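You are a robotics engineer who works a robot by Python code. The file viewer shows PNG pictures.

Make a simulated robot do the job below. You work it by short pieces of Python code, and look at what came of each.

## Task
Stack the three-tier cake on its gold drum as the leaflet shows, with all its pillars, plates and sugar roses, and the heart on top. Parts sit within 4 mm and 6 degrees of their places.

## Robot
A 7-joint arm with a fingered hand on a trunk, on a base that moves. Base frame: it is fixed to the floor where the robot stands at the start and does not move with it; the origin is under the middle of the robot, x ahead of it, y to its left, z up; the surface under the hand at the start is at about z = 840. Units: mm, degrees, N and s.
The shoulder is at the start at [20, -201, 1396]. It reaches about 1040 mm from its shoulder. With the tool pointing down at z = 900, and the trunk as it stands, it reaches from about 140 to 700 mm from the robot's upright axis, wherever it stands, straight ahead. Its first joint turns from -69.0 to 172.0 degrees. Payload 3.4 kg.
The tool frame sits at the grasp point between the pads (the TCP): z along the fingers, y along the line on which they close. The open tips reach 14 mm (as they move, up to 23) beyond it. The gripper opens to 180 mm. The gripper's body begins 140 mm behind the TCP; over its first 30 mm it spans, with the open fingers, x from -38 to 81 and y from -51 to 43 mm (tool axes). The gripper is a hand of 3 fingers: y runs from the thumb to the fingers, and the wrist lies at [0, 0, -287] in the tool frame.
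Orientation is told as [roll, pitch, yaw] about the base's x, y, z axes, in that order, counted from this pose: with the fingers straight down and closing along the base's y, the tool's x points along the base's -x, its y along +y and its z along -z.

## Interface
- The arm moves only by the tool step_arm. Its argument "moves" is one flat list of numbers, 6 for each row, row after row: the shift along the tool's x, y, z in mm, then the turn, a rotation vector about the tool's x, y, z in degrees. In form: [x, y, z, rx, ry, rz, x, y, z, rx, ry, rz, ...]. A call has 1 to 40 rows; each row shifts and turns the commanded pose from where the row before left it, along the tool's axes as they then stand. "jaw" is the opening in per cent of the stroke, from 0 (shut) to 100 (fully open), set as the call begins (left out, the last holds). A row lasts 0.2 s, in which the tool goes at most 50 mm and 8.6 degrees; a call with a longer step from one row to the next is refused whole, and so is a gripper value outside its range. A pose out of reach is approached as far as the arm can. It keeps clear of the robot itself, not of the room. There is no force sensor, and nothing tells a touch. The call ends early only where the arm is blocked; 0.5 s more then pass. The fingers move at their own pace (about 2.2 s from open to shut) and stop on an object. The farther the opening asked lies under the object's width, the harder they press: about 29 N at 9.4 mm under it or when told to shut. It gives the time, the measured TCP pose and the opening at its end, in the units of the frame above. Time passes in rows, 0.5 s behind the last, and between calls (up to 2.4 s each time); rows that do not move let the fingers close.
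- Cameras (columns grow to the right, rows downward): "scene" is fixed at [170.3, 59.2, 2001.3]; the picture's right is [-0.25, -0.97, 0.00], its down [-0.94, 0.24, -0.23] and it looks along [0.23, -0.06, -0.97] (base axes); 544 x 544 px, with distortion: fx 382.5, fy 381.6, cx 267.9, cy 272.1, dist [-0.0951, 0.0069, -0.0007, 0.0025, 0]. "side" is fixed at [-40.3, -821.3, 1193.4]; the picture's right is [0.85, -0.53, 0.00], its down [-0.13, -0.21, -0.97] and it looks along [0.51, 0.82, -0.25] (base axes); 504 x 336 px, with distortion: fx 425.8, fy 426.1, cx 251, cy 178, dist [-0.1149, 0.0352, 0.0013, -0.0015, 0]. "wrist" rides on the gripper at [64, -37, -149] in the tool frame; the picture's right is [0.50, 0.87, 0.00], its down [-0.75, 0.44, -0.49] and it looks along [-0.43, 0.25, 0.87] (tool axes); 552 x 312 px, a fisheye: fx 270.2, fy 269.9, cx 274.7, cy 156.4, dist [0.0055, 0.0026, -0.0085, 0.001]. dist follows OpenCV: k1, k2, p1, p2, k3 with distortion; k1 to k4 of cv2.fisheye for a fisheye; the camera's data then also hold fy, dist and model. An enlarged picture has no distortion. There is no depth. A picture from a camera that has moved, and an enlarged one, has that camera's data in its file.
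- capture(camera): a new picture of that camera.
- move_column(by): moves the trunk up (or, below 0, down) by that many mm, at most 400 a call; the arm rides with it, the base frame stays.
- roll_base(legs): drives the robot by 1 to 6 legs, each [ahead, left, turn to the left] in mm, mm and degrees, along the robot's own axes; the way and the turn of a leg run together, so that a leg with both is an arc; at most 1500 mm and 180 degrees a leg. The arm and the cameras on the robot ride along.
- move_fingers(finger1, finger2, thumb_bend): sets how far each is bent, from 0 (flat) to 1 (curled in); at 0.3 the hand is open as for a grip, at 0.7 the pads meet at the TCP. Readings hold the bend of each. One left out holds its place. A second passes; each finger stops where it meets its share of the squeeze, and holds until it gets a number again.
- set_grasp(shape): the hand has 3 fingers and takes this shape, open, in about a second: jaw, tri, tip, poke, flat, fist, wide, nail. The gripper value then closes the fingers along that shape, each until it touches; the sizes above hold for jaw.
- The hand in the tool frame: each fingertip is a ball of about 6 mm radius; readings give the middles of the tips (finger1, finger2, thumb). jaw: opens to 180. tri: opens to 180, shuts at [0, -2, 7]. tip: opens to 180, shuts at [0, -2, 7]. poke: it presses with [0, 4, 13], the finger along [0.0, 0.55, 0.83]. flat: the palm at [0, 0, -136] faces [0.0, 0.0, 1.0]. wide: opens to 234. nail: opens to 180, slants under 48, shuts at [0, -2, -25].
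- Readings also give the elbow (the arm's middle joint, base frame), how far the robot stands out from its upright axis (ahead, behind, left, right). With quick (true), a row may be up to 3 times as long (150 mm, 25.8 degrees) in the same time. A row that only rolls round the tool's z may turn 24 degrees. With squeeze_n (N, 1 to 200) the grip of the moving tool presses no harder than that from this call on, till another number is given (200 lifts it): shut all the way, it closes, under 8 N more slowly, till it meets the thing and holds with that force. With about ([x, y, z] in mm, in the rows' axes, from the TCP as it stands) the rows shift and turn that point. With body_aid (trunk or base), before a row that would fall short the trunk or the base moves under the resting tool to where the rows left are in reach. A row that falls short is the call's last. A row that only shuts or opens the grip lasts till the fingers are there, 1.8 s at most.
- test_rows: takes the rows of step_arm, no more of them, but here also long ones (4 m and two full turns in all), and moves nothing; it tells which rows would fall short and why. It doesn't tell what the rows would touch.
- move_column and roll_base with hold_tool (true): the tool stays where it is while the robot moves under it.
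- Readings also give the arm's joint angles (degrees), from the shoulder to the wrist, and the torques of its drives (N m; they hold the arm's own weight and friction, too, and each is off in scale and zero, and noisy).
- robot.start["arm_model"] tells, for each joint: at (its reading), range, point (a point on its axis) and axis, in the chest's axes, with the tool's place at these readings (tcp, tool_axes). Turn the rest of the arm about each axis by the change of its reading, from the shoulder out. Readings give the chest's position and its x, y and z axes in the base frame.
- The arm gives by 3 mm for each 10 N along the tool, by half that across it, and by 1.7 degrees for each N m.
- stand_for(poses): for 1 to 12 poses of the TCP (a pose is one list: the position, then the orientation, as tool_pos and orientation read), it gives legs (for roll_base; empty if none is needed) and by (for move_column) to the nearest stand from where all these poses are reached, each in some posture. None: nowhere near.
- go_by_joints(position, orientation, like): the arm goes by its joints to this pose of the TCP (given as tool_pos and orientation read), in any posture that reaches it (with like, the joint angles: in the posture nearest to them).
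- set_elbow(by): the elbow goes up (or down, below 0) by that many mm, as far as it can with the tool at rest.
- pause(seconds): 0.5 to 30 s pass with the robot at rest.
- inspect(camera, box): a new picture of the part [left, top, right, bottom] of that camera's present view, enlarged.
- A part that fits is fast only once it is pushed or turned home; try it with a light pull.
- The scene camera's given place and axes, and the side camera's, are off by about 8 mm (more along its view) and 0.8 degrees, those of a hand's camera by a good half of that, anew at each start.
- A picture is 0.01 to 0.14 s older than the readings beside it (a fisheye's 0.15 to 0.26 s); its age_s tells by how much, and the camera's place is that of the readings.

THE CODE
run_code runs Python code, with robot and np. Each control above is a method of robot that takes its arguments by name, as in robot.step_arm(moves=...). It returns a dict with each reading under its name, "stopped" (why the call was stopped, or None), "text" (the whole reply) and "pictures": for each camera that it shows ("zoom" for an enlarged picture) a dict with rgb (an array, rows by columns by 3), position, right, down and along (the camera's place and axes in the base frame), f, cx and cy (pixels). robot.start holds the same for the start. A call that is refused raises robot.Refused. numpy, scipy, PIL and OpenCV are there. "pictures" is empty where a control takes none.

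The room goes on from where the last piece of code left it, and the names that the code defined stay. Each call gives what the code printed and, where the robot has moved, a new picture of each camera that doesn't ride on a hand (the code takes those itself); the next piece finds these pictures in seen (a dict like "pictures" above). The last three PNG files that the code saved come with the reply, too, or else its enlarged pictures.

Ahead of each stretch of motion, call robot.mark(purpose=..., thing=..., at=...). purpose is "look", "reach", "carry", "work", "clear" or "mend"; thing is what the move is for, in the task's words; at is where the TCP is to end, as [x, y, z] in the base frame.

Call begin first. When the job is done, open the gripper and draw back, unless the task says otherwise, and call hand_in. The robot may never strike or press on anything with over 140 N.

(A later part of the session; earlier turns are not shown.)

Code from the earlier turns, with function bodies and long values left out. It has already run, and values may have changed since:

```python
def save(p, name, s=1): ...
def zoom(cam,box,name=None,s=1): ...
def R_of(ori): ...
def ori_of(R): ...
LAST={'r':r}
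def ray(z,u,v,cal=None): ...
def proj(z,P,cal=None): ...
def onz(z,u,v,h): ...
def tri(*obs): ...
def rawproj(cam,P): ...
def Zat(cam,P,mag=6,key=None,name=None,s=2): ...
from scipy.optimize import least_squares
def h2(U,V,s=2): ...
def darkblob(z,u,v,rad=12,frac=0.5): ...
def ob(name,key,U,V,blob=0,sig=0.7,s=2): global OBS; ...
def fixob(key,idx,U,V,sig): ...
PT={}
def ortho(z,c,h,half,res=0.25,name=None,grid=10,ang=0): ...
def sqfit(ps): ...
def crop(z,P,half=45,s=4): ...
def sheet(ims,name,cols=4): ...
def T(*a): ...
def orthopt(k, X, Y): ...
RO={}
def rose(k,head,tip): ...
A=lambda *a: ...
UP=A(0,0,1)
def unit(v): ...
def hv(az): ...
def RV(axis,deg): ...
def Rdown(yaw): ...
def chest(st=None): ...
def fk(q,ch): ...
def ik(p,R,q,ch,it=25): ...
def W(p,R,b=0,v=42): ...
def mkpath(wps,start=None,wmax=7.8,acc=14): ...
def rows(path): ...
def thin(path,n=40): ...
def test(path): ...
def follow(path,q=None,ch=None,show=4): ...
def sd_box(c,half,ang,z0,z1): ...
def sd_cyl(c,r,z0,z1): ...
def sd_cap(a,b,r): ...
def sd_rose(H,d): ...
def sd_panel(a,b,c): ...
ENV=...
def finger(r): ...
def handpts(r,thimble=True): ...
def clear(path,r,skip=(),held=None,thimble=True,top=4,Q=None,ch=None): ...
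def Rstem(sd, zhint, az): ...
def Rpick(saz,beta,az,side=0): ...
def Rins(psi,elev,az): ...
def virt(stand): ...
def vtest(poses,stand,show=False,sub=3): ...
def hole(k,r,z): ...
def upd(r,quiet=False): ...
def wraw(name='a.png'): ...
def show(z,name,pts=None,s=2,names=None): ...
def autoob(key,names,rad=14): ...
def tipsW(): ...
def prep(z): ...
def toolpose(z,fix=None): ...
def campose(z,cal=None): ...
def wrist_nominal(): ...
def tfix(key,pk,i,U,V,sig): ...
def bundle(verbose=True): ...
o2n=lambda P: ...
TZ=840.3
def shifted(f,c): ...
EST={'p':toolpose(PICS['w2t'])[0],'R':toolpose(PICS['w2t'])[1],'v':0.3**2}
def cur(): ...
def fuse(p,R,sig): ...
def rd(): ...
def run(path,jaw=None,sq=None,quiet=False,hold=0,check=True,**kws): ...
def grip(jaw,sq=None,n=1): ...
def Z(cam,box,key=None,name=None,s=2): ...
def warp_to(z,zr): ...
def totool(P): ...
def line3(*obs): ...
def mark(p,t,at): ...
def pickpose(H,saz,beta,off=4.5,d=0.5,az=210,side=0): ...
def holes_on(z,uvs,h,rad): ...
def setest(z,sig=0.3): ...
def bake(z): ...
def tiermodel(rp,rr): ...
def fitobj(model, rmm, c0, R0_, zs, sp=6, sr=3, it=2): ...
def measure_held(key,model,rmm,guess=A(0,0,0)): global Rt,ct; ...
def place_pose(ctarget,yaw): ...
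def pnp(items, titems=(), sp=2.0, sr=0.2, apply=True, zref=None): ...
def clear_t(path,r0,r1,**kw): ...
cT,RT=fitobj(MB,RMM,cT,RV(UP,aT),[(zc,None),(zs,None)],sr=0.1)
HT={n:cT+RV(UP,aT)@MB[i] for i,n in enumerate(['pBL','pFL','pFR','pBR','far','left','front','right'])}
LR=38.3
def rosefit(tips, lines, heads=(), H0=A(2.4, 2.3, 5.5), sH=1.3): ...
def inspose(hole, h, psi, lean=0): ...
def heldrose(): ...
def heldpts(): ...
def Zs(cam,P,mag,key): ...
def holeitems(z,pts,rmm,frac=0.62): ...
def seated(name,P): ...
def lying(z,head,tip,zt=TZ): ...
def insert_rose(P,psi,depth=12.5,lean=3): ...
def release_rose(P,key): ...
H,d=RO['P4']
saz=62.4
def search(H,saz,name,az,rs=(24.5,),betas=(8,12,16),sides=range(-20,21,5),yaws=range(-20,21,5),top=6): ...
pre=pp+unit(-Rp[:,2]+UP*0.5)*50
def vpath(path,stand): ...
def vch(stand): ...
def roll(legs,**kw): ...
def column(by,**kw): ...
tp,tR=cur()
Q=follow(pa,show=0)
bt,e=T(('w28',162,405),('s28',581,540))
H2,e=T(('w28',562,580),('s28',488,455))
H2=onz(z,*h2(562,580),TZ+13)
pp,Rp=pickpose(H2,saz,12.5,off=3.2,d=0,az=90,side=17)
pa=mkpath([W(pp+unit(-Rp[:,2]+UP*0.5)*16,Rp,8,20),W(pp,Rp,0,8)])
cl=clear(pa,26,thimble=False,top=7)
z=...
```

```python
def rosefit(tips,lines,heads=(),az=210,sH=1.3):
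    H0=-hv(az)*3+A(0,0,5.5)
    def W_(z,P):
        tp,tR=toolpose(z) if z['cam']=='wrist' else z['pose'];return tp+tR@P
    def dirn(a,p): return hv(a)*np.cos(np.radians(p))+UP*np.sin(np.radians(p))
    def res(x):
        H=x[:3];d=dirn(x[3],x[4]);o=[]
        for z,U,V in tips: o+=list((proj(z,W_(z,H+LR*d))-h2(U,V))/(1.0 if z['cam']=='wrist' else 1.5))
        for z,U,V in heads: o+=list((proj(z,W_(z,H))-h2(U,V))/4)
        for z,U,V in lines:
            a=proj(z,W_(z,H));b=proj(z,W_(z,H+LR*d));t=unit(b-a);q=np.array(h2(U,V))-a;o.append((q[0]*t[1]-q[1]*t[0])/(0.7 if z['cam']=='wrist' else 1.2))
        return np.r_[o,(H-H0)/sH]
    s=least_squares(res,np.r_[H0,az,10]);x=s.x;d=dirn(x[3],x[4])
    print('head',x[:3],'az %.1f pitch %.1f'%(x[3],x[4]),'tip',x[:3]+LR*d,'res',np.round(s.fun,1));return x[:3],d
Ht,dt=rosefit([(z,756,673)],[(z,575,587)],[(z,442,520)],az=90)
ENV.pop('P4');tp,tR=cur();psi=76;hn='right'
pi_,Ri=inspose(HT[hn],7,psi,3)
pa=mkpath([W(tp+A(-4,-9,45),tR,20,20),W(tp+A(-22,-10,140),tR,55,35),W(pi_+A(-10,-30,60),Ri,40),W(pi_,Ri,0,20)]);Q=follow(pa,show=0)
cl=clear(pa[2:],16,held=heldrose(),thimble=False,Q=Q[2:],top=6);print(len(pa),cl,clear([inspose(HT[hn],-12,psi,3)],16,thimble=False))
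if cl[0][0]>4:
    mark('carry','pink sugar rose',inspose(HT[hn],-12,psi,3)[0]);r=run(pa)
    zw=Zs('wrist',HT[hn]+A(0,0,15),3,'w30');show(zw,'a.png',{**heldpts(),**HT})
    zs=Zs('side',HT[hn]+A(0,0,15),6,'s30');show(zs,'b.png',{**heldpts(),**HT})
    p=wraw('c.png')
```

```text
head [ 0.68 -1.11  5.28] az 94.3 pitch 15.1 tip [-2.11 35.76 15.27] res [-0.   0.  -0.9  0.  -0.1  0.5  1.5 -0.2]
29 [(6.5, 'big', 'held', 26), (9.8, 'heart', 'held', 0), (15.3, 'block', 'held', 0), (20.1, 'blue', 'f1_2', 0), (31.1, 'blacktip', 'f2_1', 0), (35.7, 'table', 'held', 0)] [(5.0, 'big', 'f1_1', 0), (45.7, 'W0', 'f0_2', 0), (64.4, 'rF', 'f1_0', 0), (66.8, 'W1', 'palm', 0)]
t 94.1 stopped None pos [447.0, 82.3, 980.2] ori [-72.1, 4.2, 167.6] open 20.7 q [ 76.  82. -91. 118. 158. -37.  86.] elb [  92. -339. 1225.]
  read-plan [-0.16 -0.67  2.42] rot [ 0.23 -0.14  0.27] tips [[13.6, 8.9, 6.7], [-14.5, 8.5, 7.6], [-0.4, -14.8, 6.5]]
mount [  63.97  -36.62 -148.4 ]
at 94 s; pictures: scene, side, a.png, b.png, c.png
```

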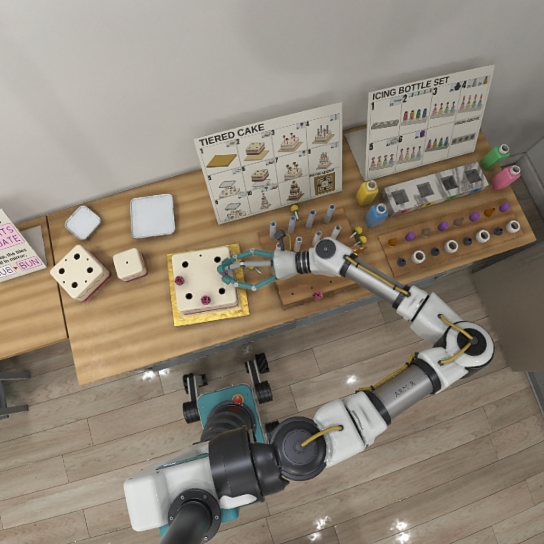

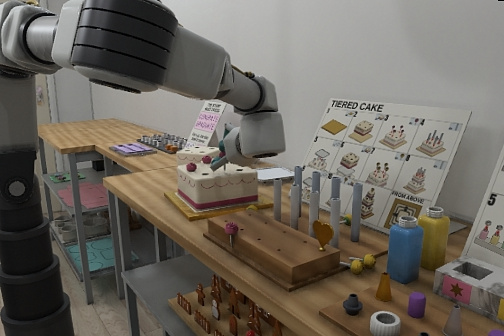

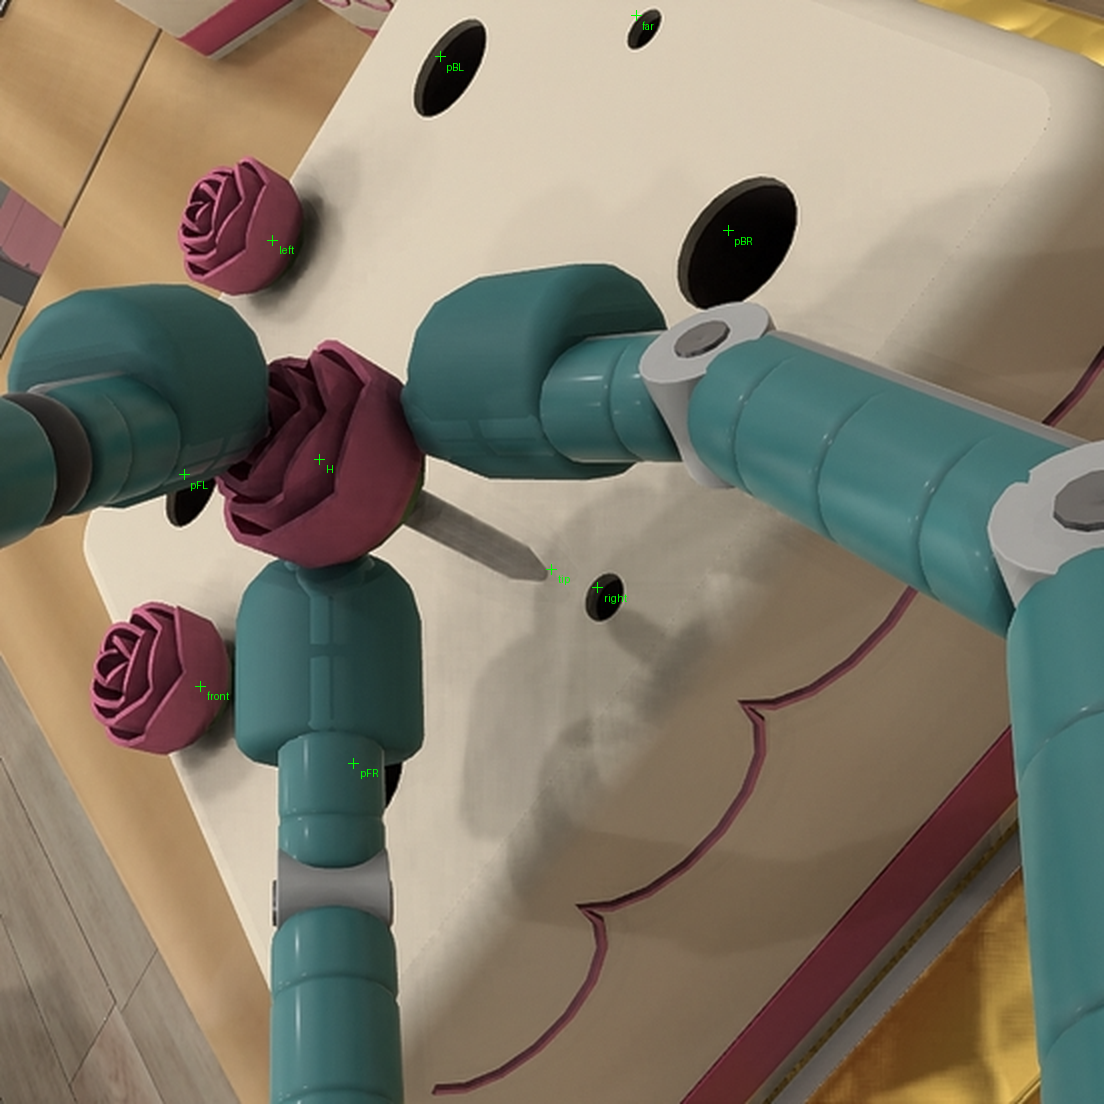

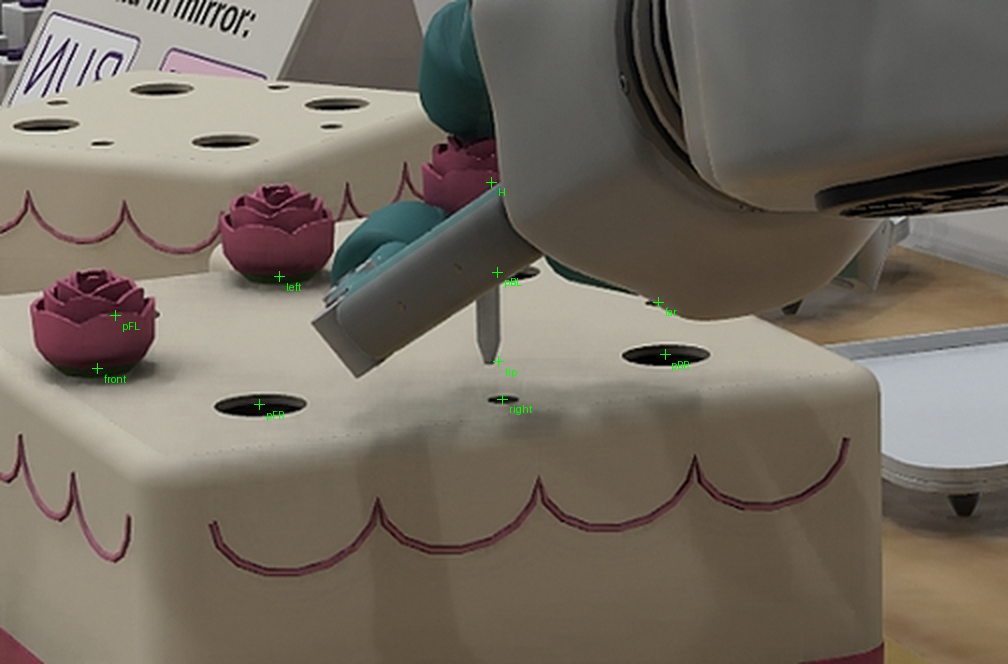

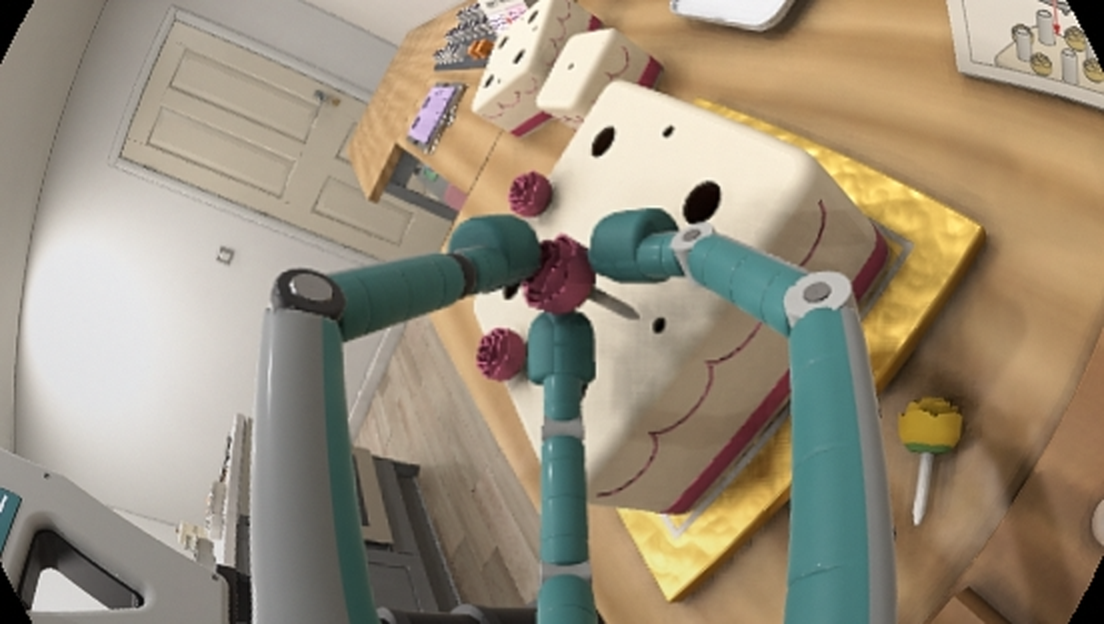

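```python
it=holeitems(zw,[HT['right']],3.5)+holeitems(zw,[HT['pBL']],9.75)+[(zw,HT['far'],*h2(644.5,28.5)),(zw,HT['pBR'],*h2(738,243))]
pnp(it,sr=0.3);zs['pose']=cur()
Ht,dt=rosefit([(zw,546,575),(zs,489,362)],[(zw,415,509),(zs,487,295)],[(zw,322,456)],az=90)
print('tip - hole',heldpts()['tip']-HT[hn],'stem dir',cur()[1]@dt)
print('direct',T(('w30',546,575),('s30',489,362))[0]-T(('w30',604.5,597),('s30',503,399.5))[0])
```

```text
pnp fix [ 0.48  0.01  1.9   0.21 -0.31  0.  ] res px [0.4 0.2 0.3 0.7] pose [447.24  83.38 980.79]
head [-0.34 -0.07  7.4 ] az 96.0 pitch 15.5 tip [-4.22 36.64 17.62] res [-0.4  0.2  0.2 -1.1  0.1  0.7  0.  -0.8 -0.3  2.3  1.5]
tip - hole [-1.18  3.07  8.34] stem dir [-0.03 -0.03 -1.  ]
direct [-1.21  3.58  7.63]
at 94 s; pictures: none, as the robot has not moved
```

```python
def rosefit(tips,lines,heads=(),az=210,sH=1.3):
    ft=np.array(LAST['r']['fingertips'][0 if az==210 else 2]);H0=hv(az)*(15-np.hypot(*ft[:2]))+A(0,0,6)
    def W_(z,P):
        tp,tR=toolpose(z) if z['cam']=='wrist' else z['pose'];return tp+tR@P
    def dirn(a,p): return hv(a)*np.cos(np.radians(p))+UP*np.sin(np.radians(p))
    def res(x):
        H=x[:3];d=dirn(x[3],x[4]);o=[]
        for z,U,V in tips: o+=list((proj(z,W_(z,H+LR*d))-h2(U,V))/(1.0 if z['cam']=='wrist' else 1.2))
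        for z,U,V in heads: o+=list((proj(z,W_(z,H))-h2(U,V))/4)
        for z,U,V in lines:
            a=proj(z,W_(z,H));b=proj(z,W_(z,H+LR*d));t=unit(b-a);q=np.array(h2(U,V))-a;o.append((q[0]*t[1]-q[1]*t[0])/(0.7 if z['cam']=='wrist' else 1.2))
        return np.r_[o,(H-H0)/sH]
    s=least_squares(res,np.r_[H0,az,10]);x=s.x;d=dirn(x[3],x[4])
    print('head',x[:3],'az %.1f pitch %.1f'%(x[3],x[4]),'tip',x[:3]+LR*d,'res',np.round(s.fun,1));return x[:3],d
Ht,dt=rosefit([(zw,546,575),(zs,489,362)],[(zw,415,509),(zs,487,295)],[(zw,322,456)],az=90)
print('tip - hole',heldpts()['tip']-HT[hn],'stem dir',cur()[1]@dt)
r=insert_rose(HT[hn],psi,13.5,lean=2)
zw=Zs('wrist',HT[hn]+A(0,0,10),3.5,'w31');show(zw,'a.png',{**heldpts(),**HT})
```

```text
head [-0.34  0.42  7.39] az 96.3 pitch 16.3 tip [-4.39 36.95 18.17] res [-0.1  0.1 -0.2 -0.6  0.5  1.  -0.1 -0.6 -0.3  0.2  1.1]
tip - hole [-1.22  3.52  7.87] stem dir [-0.03 -0.01 -1.  ]
clear [(5.5, 'big', 'f1_0', 0), (45.2, 'W0', 'f0_2', 0)] turn 1.823311702567589
t 95.8 stopped None pos [447.3, 80.2, 959.1] ori [-71.1, 5.7, 167.7] open 20.7 q [ 74.  81. -91. 117. 158. -37.  83.] elb [  96. -339. 1220.]
  read-plan [-0.13 -0.17 -0.42] rot [-0.38  0.38 -0.34] tips [[13.6, 8.9, 6.7], [-13.9, 7.6, 7.7], [-0.4, -14.8, 6.5]]
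at 96 s; pictures: scene, side, a.png
```

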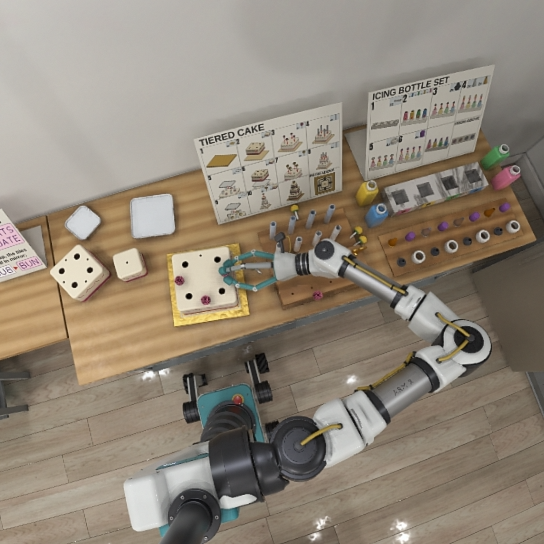

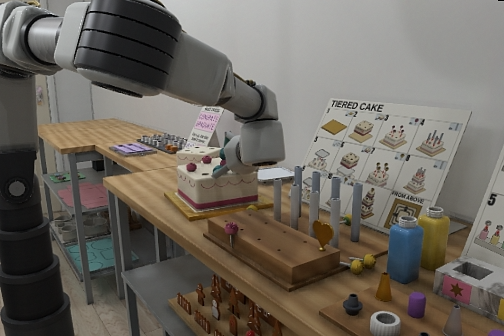

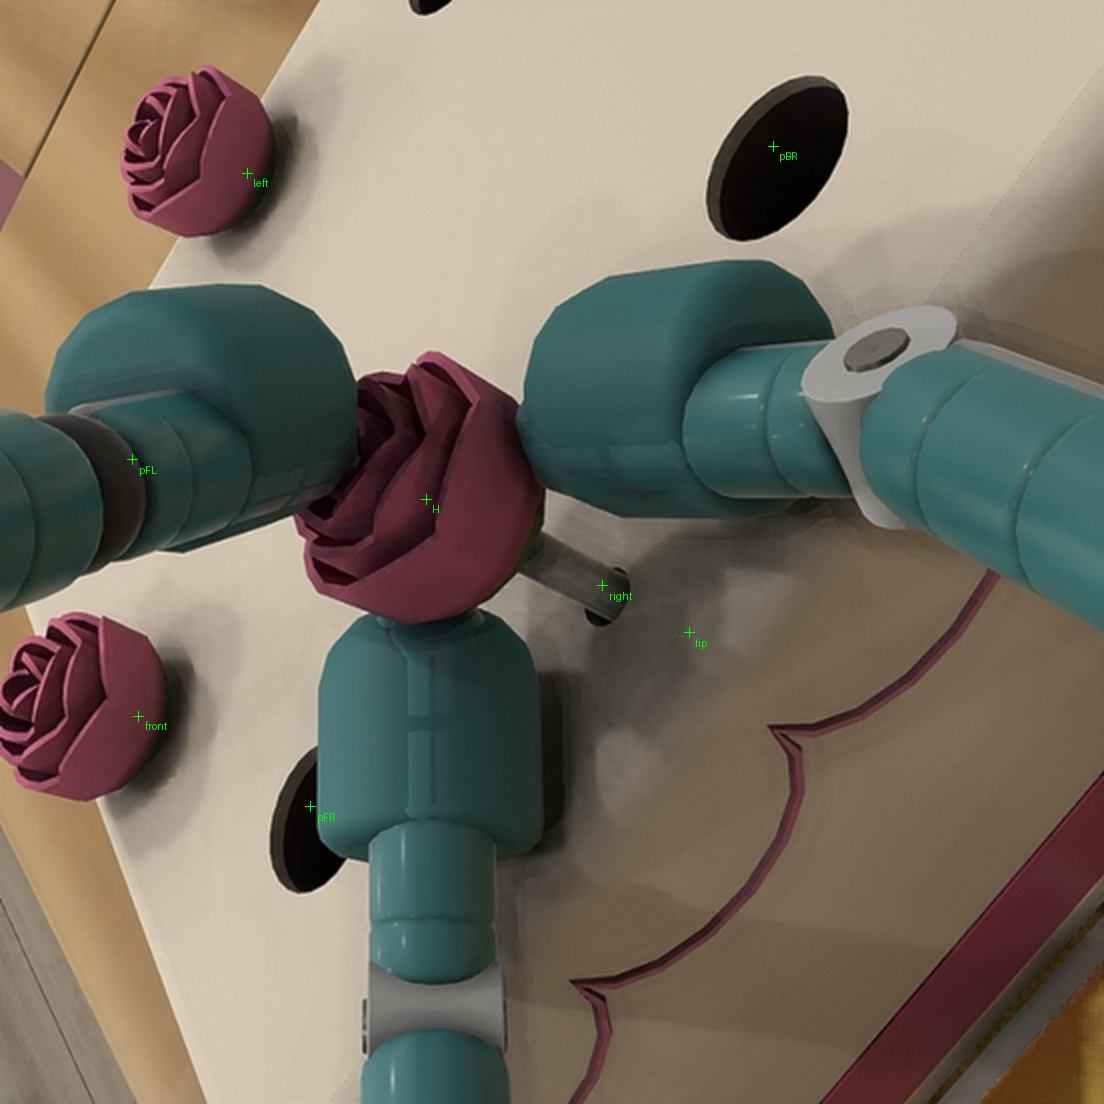

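```python
release_rose(HT['right'],'w32');seated('rR',HT['right'])
H,d=RO['P3']
zs=Zs('side',H-A(0,0,12),6,'s32');show(zs,'b.png',{'H':H,'v':H-A(0,0,38.3)})
zc=Zs('scene',H,6,'c32');show(zc,'c.png',{'H':H,'top':H+A(0,0,11)})
```

```text
t 97.0 stopped None pos [446.3, 78.8, 960.9] ori [-71.1, 5.7, 167.7] open 38.7 q [ 74.  81. -91. 117. 157. -37.  83.] elb [  94. -338. 1220.]
  read-plan [-0.92 -1.39 -0.97] rot [-0.2   0.1  -0.13] tips [[22.4, 13.3, 7.1], [-23.2, 12.9, 7.5], [-0.3, -26.1, 7.1]]
at 97 s; pictures: scene, side, a.png, b.png, c.png
```

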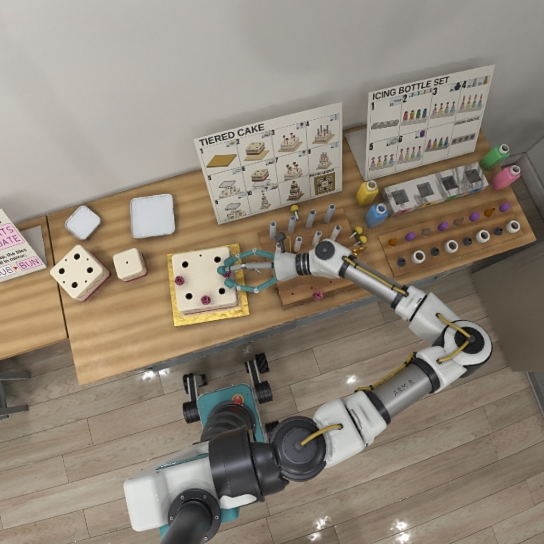

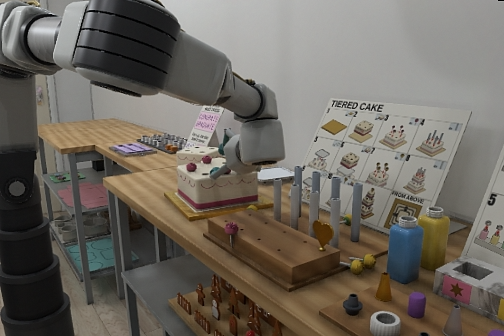

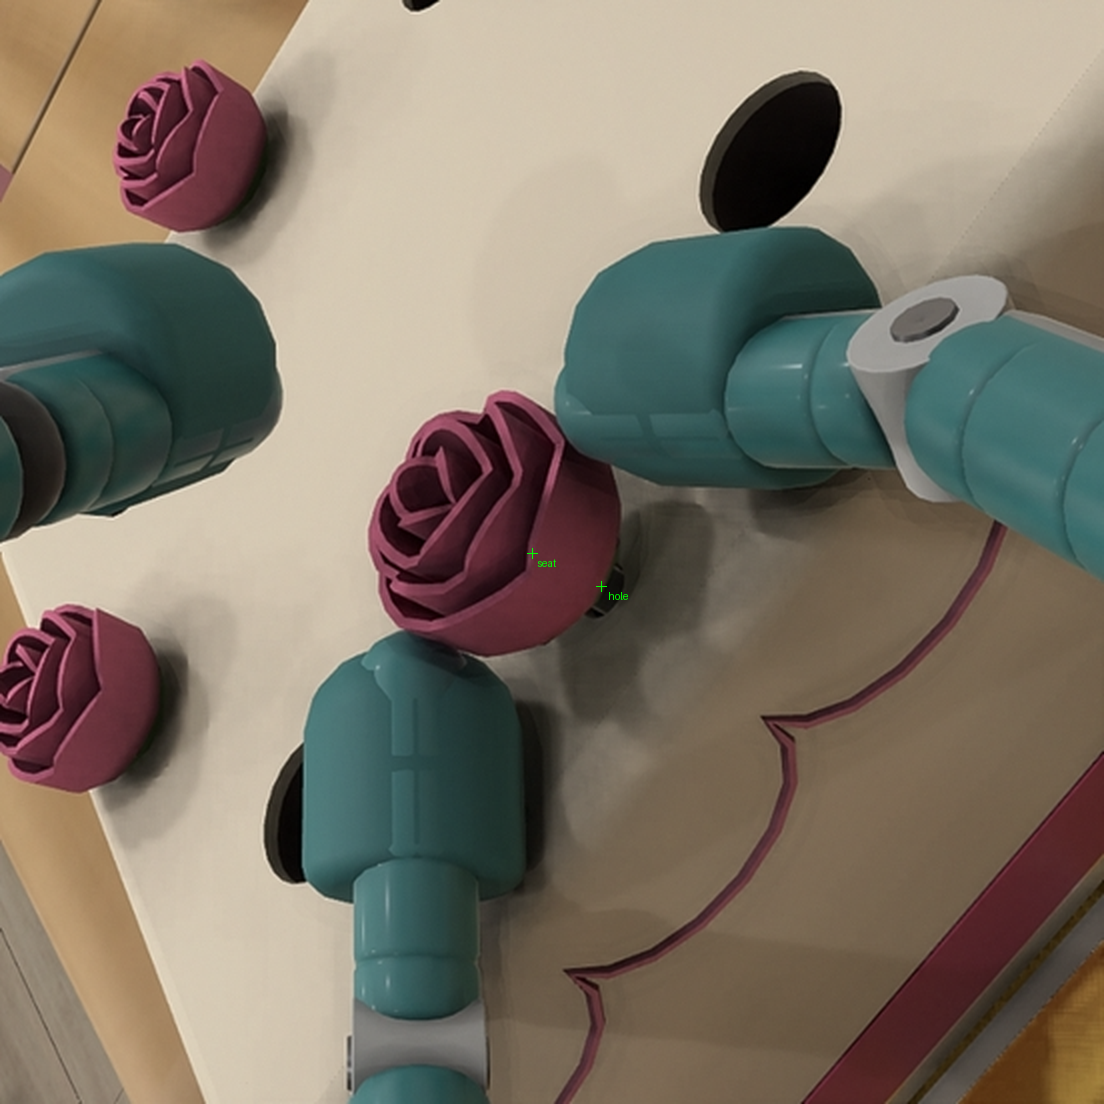

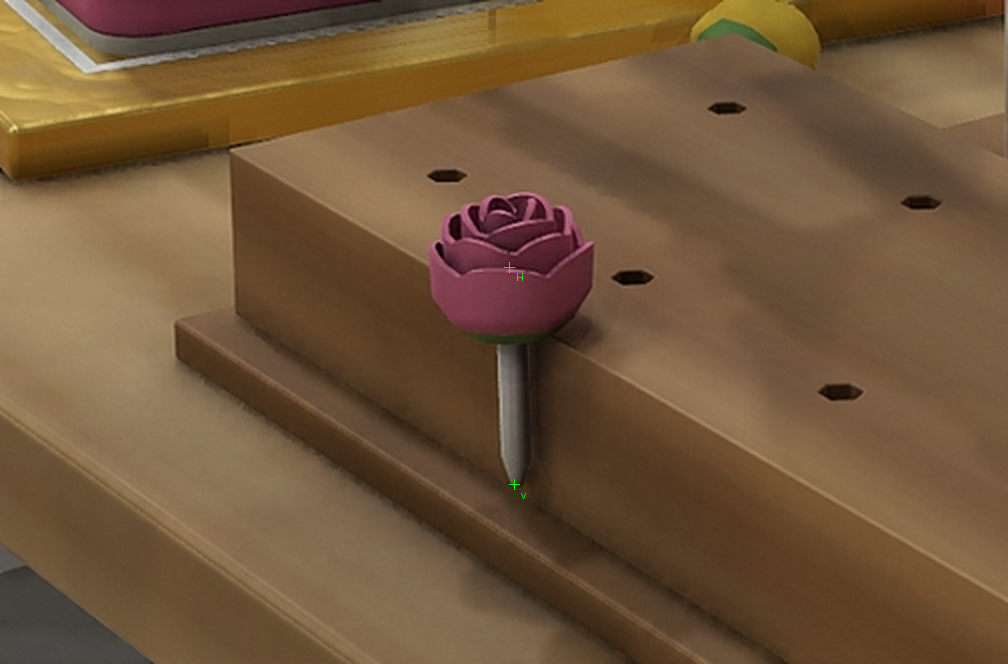

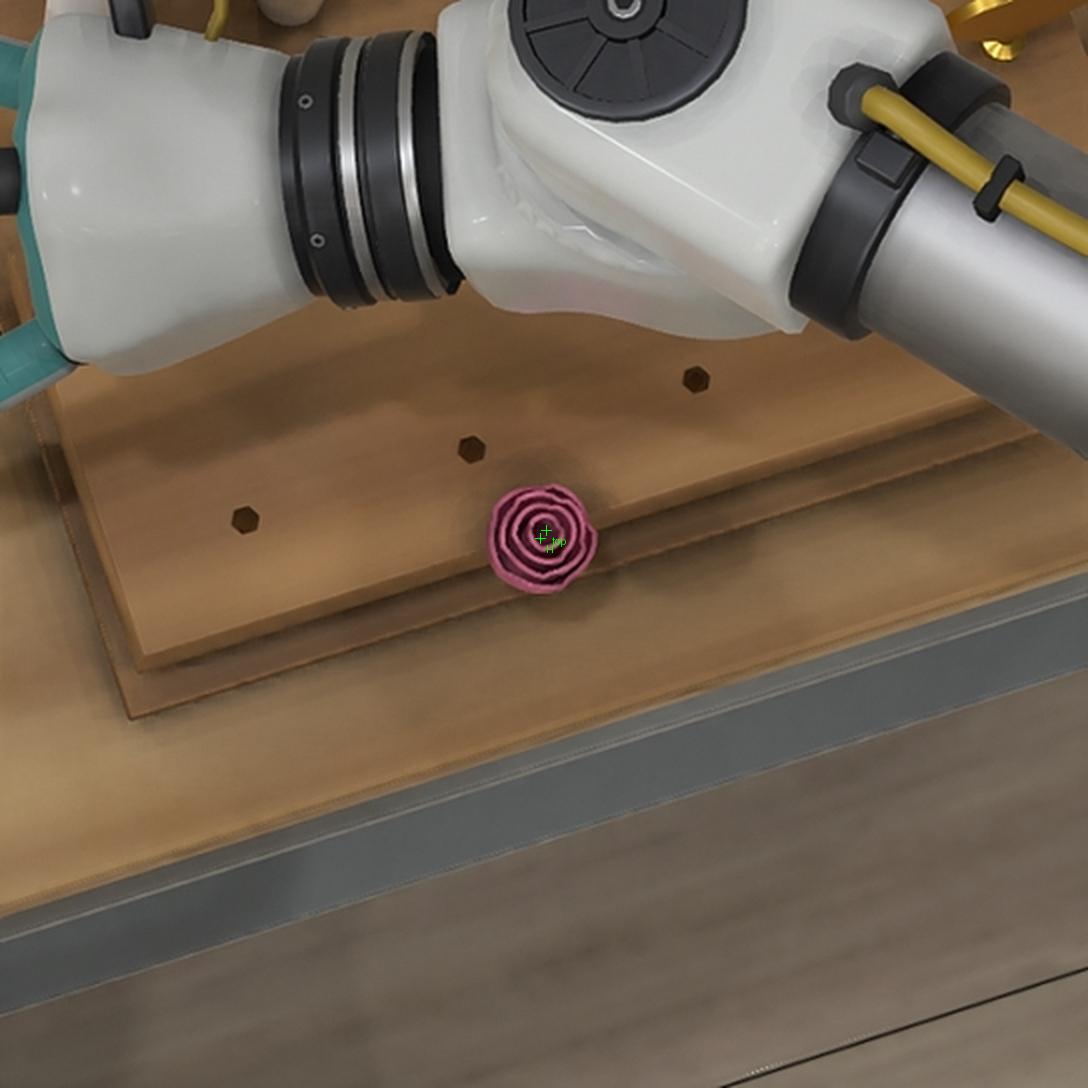

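```python
P=HT['right'];zw=Zs('wrist',P+A(0,0,10),3.5,'w33');show(zw,'a.png',{'seat':P+A(0,0,10.5),'hole':P,**tipsW()})
zs2=Zs('side',P+A(0,0,15),6,'s33');show(zs2,'b.png',{'seat':P+A(0,0,10.5),'hole':P,**tipsW()})
zc2=Zs('scene',P+A(0,0,15),6,'c33');show(zc2,'c.png',{'seat':P+A(0,0,10.5),'hole':P,**tipsW()})
```

```text
at 97 s; pictures: a.png, b.png, c.png
```

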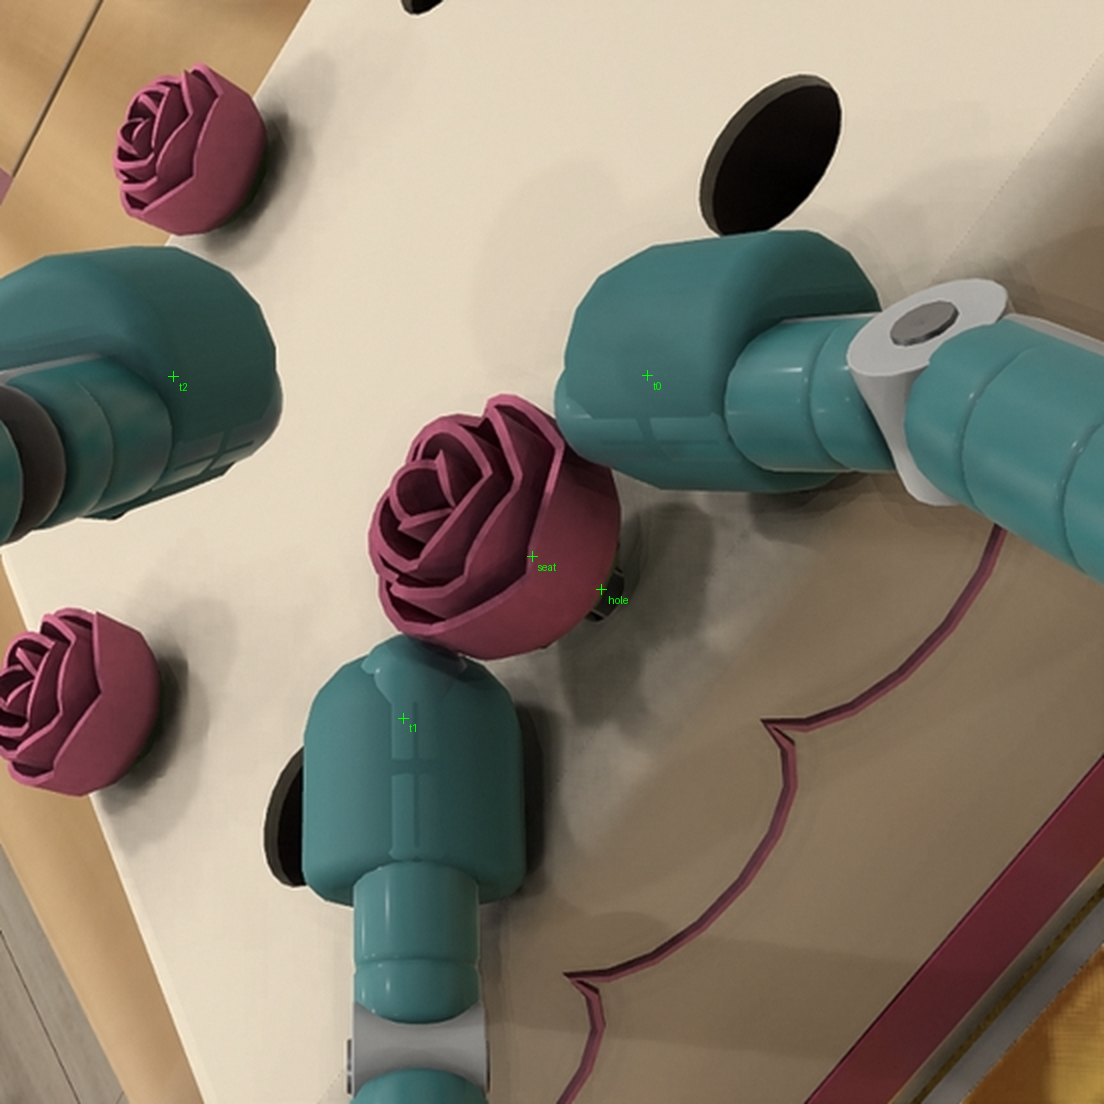

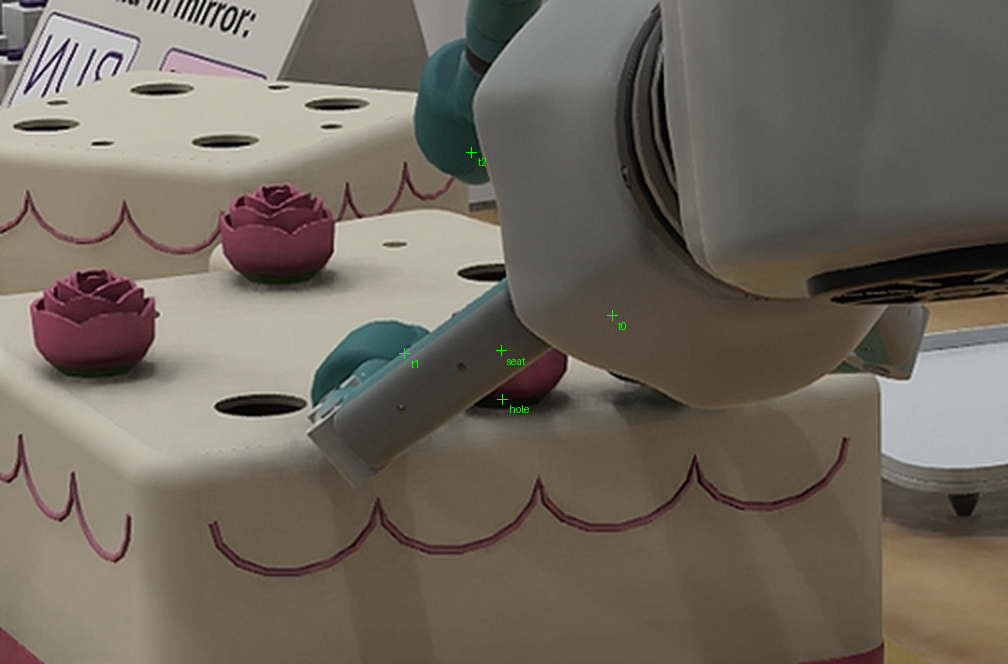

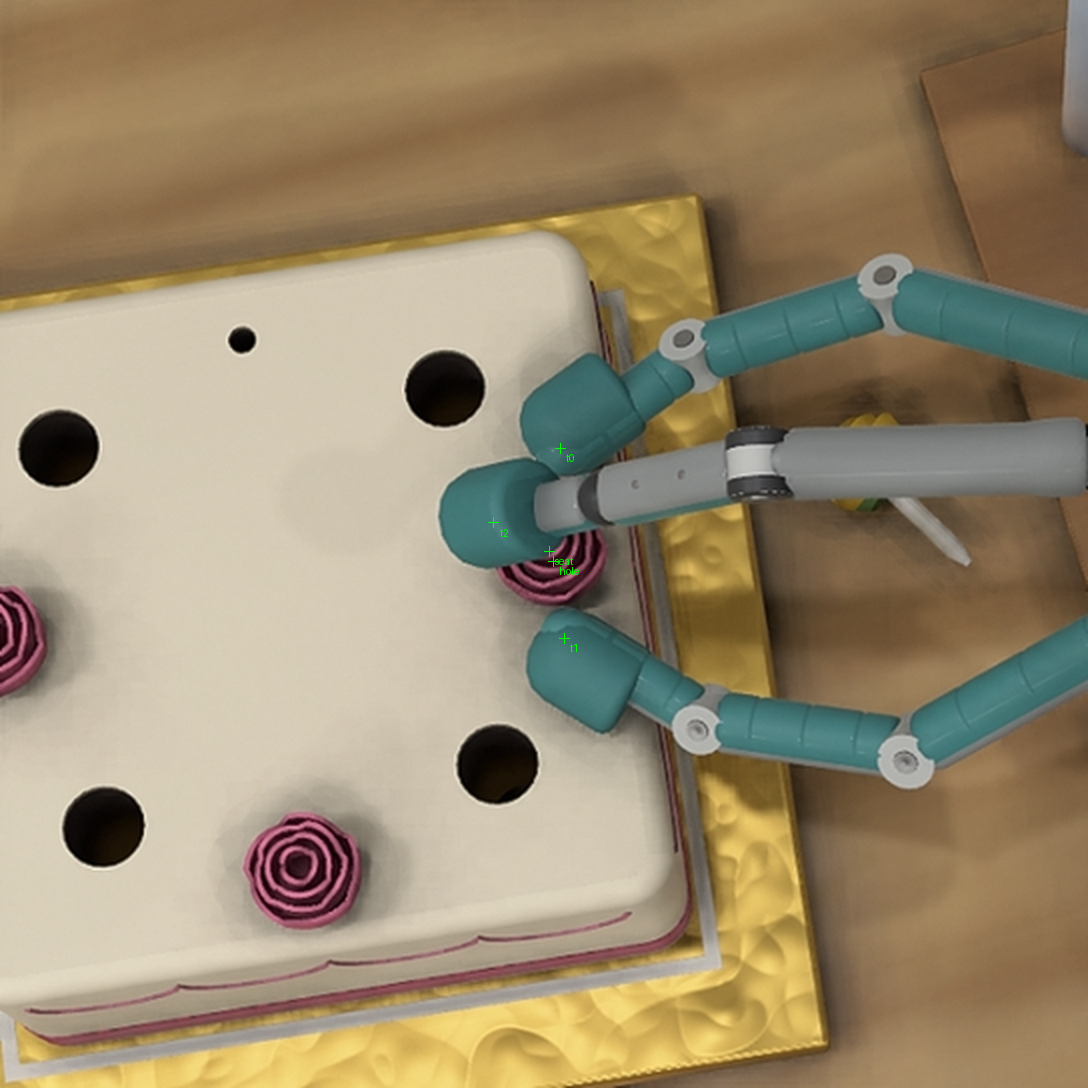

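```python
H,e=T(('s32',511,268),('c32',542,539));print(H,e);RO['P3']=(H,-UP);ENV['P3']=sd_rose(H,-UP)
Rp=Rdown(-115);pp=H+A(0,0,7.3+0.5)
tp,tR=cur()
pa=mkpath([W(tp+A(-1,-8,58),tR,25,25),W(A(335,-140,1005),Rp,45),W(pp+A(0,0,42),Rp)]);Q=follow(pa,show=6)
cl=clear(pa[2:],26,thimble=False,Q=Q[2:]);print(cl,clear([(pp,Rp)],26,thimble=False))
mark('reach','pink sugar rose on the rack edge',pp)
if cl[0][0]>8:
    r=run(pa)
    z=Zs('wrist',H,2.4,'w34');show(z,'a.png',{**PT,'H':H,'tip':H-38.3*UP})
    zs2=Zs('side',cT+A(0,0,10),6,'s34');show(zs2,'b.png',{k:HT[k]+A(0,0,10.5) for k in('left','front','right')})
```

```text
[ 327.67 -155.38  890.39] [0.1 0.1]
0 [447.  80. 961.] [ 71.  81. -89. 116. 158. -38.  82.] elb [  94. -338. 1220.] 
6 [ 416.   15. 1016.] [ 79.  86. -79. 119. 137. -61.  94.] elb [  67. -344. 1244.] 
12 [ 366.  -81. 1009.] [ 85.  87. -75. 128. 113. -87.  85.] elb [  61. -345. 1253.] 
18 [ 328. -155.  940.] [ 78.  94. -81. 141.  87. -86.  72.] elb [  15. -349. 1255.] 
[(24.6, 'rR', 'f1_0', 0), (30.3, 'P3', 'f1_0', 16), (39.9, 'big', 'f1_0', 0), (46.5, 'block', 'f0_0', 16)] [(4.5, 'block', 'f0_0', 0), (6.5, 'P3', 'f2_0', 0), (37.2, 'tray', 'f0_0', 0), (44.2, 'table', 'f0_0', 0)]
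t 101.3 stopped None pos [327.7, -155.2, 939.0] ori [0.2, 0.0, -114.9] open 38.9 q [ 80.  93. -82. 142.  87. -87.  74.] elb [  19. -351. 1252.]
  read-plan [ 0.03  0.18 -1.19] rot [-0.08 -0.18  0.1 ] tips [[22.4, 13.3, 7.1], [-23.2, 12.9, 7.5], [-0.3, -26.1, 7.1]]
at 101 s; pictures: scene, side, a.png, b.png
```

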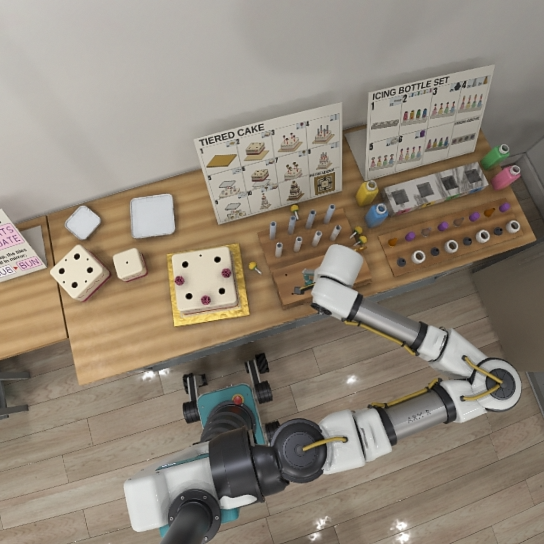

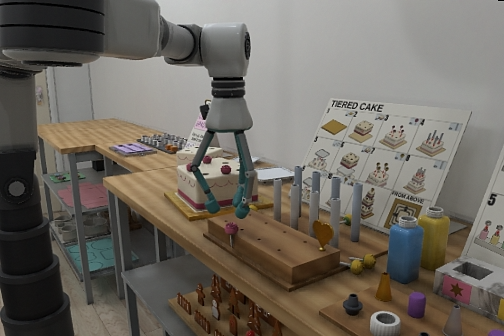

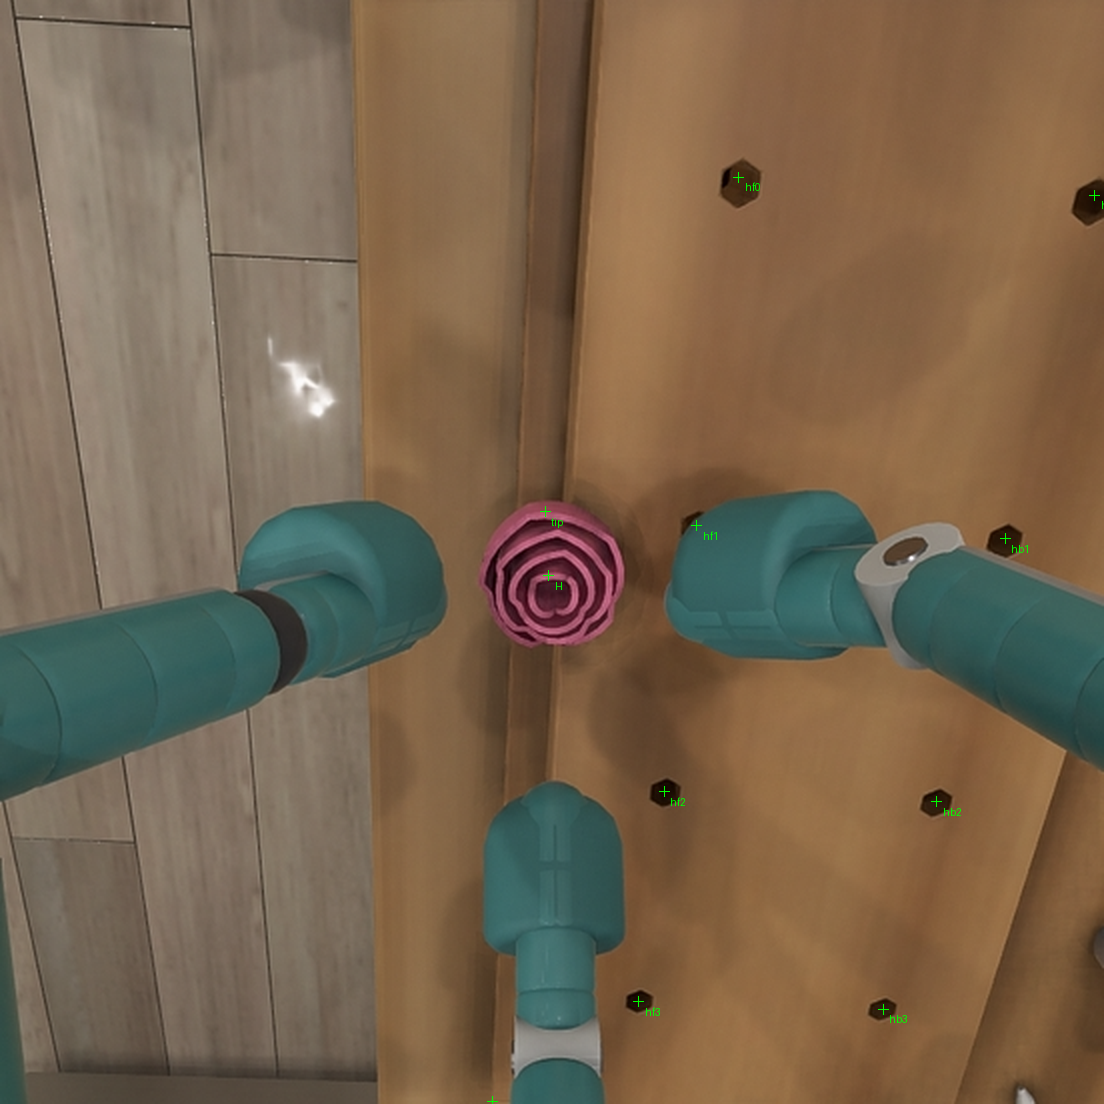

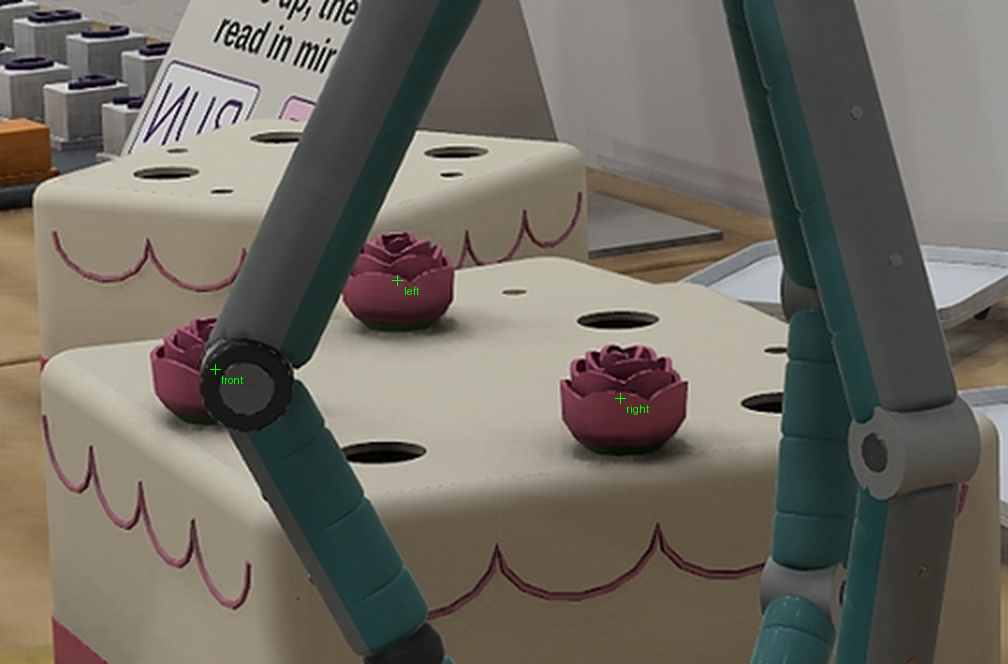

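```python
pnp(holeitems(z,[PT[n] for n in('hf2','hf3','hb2','hb3')],3.5)+[(z,PT['hf0'],*h2(741,183))])
H2,e=T(('w34',552,575),('s32',511,268));print(H2,e)
pp=H2+A(0,0,7.3+0.3)
r=run(mkpath([W(pp+A(0,0,15),Rp,8,20),W(pp,Rp,0,8)]));r=grip(0,8)
zw=Zs('wrist',H2,4,'w35');show(zw,'a.png',{'H':H2,'tip':H2-38.3*UP,**tipsW()})
zs=Zs('side',H2-A(0,0,12),6,'s35');show(zs,'b.png',{'H':H2,'v':H2-A(0,0,38.3)})
```

```text
pnp fix [-0.49  0.76  1.1  -0.02 -0.01  0.12] res px [0.1 0.2 0.2 0.  0.1] pose [ 326.84 -154.63  940.46]
[ 327.91 -154.94  890.19] [0.1 0.1]
t 102.6 stopped None pos [328.1, -156.9, 897.5] ori [0.1, 0.0, -114.9] open 38.9 q [ 75.  92. -86. 141.  80. -82.  74.] elb [  24. -348. 1249.]
  read-plan [ 0.19 -1.96 -0.29] rot [-0.04 -0.09  0.1 ] tips [[22.4, 13.3, 7.1], [-23.2, 12.9, 7.5], [-0.3, -26.1, 7.1]]
grip: t 104.7 open 21.2 tips [[14.0, 8.9, 7.2], [-13.6, 7.7, 6.5], [0.7, -17.1, 6.5]] pos [328.0, -156.7, 897.2] None
at 105 s; pictures: scene, side, a.png, b.png
```

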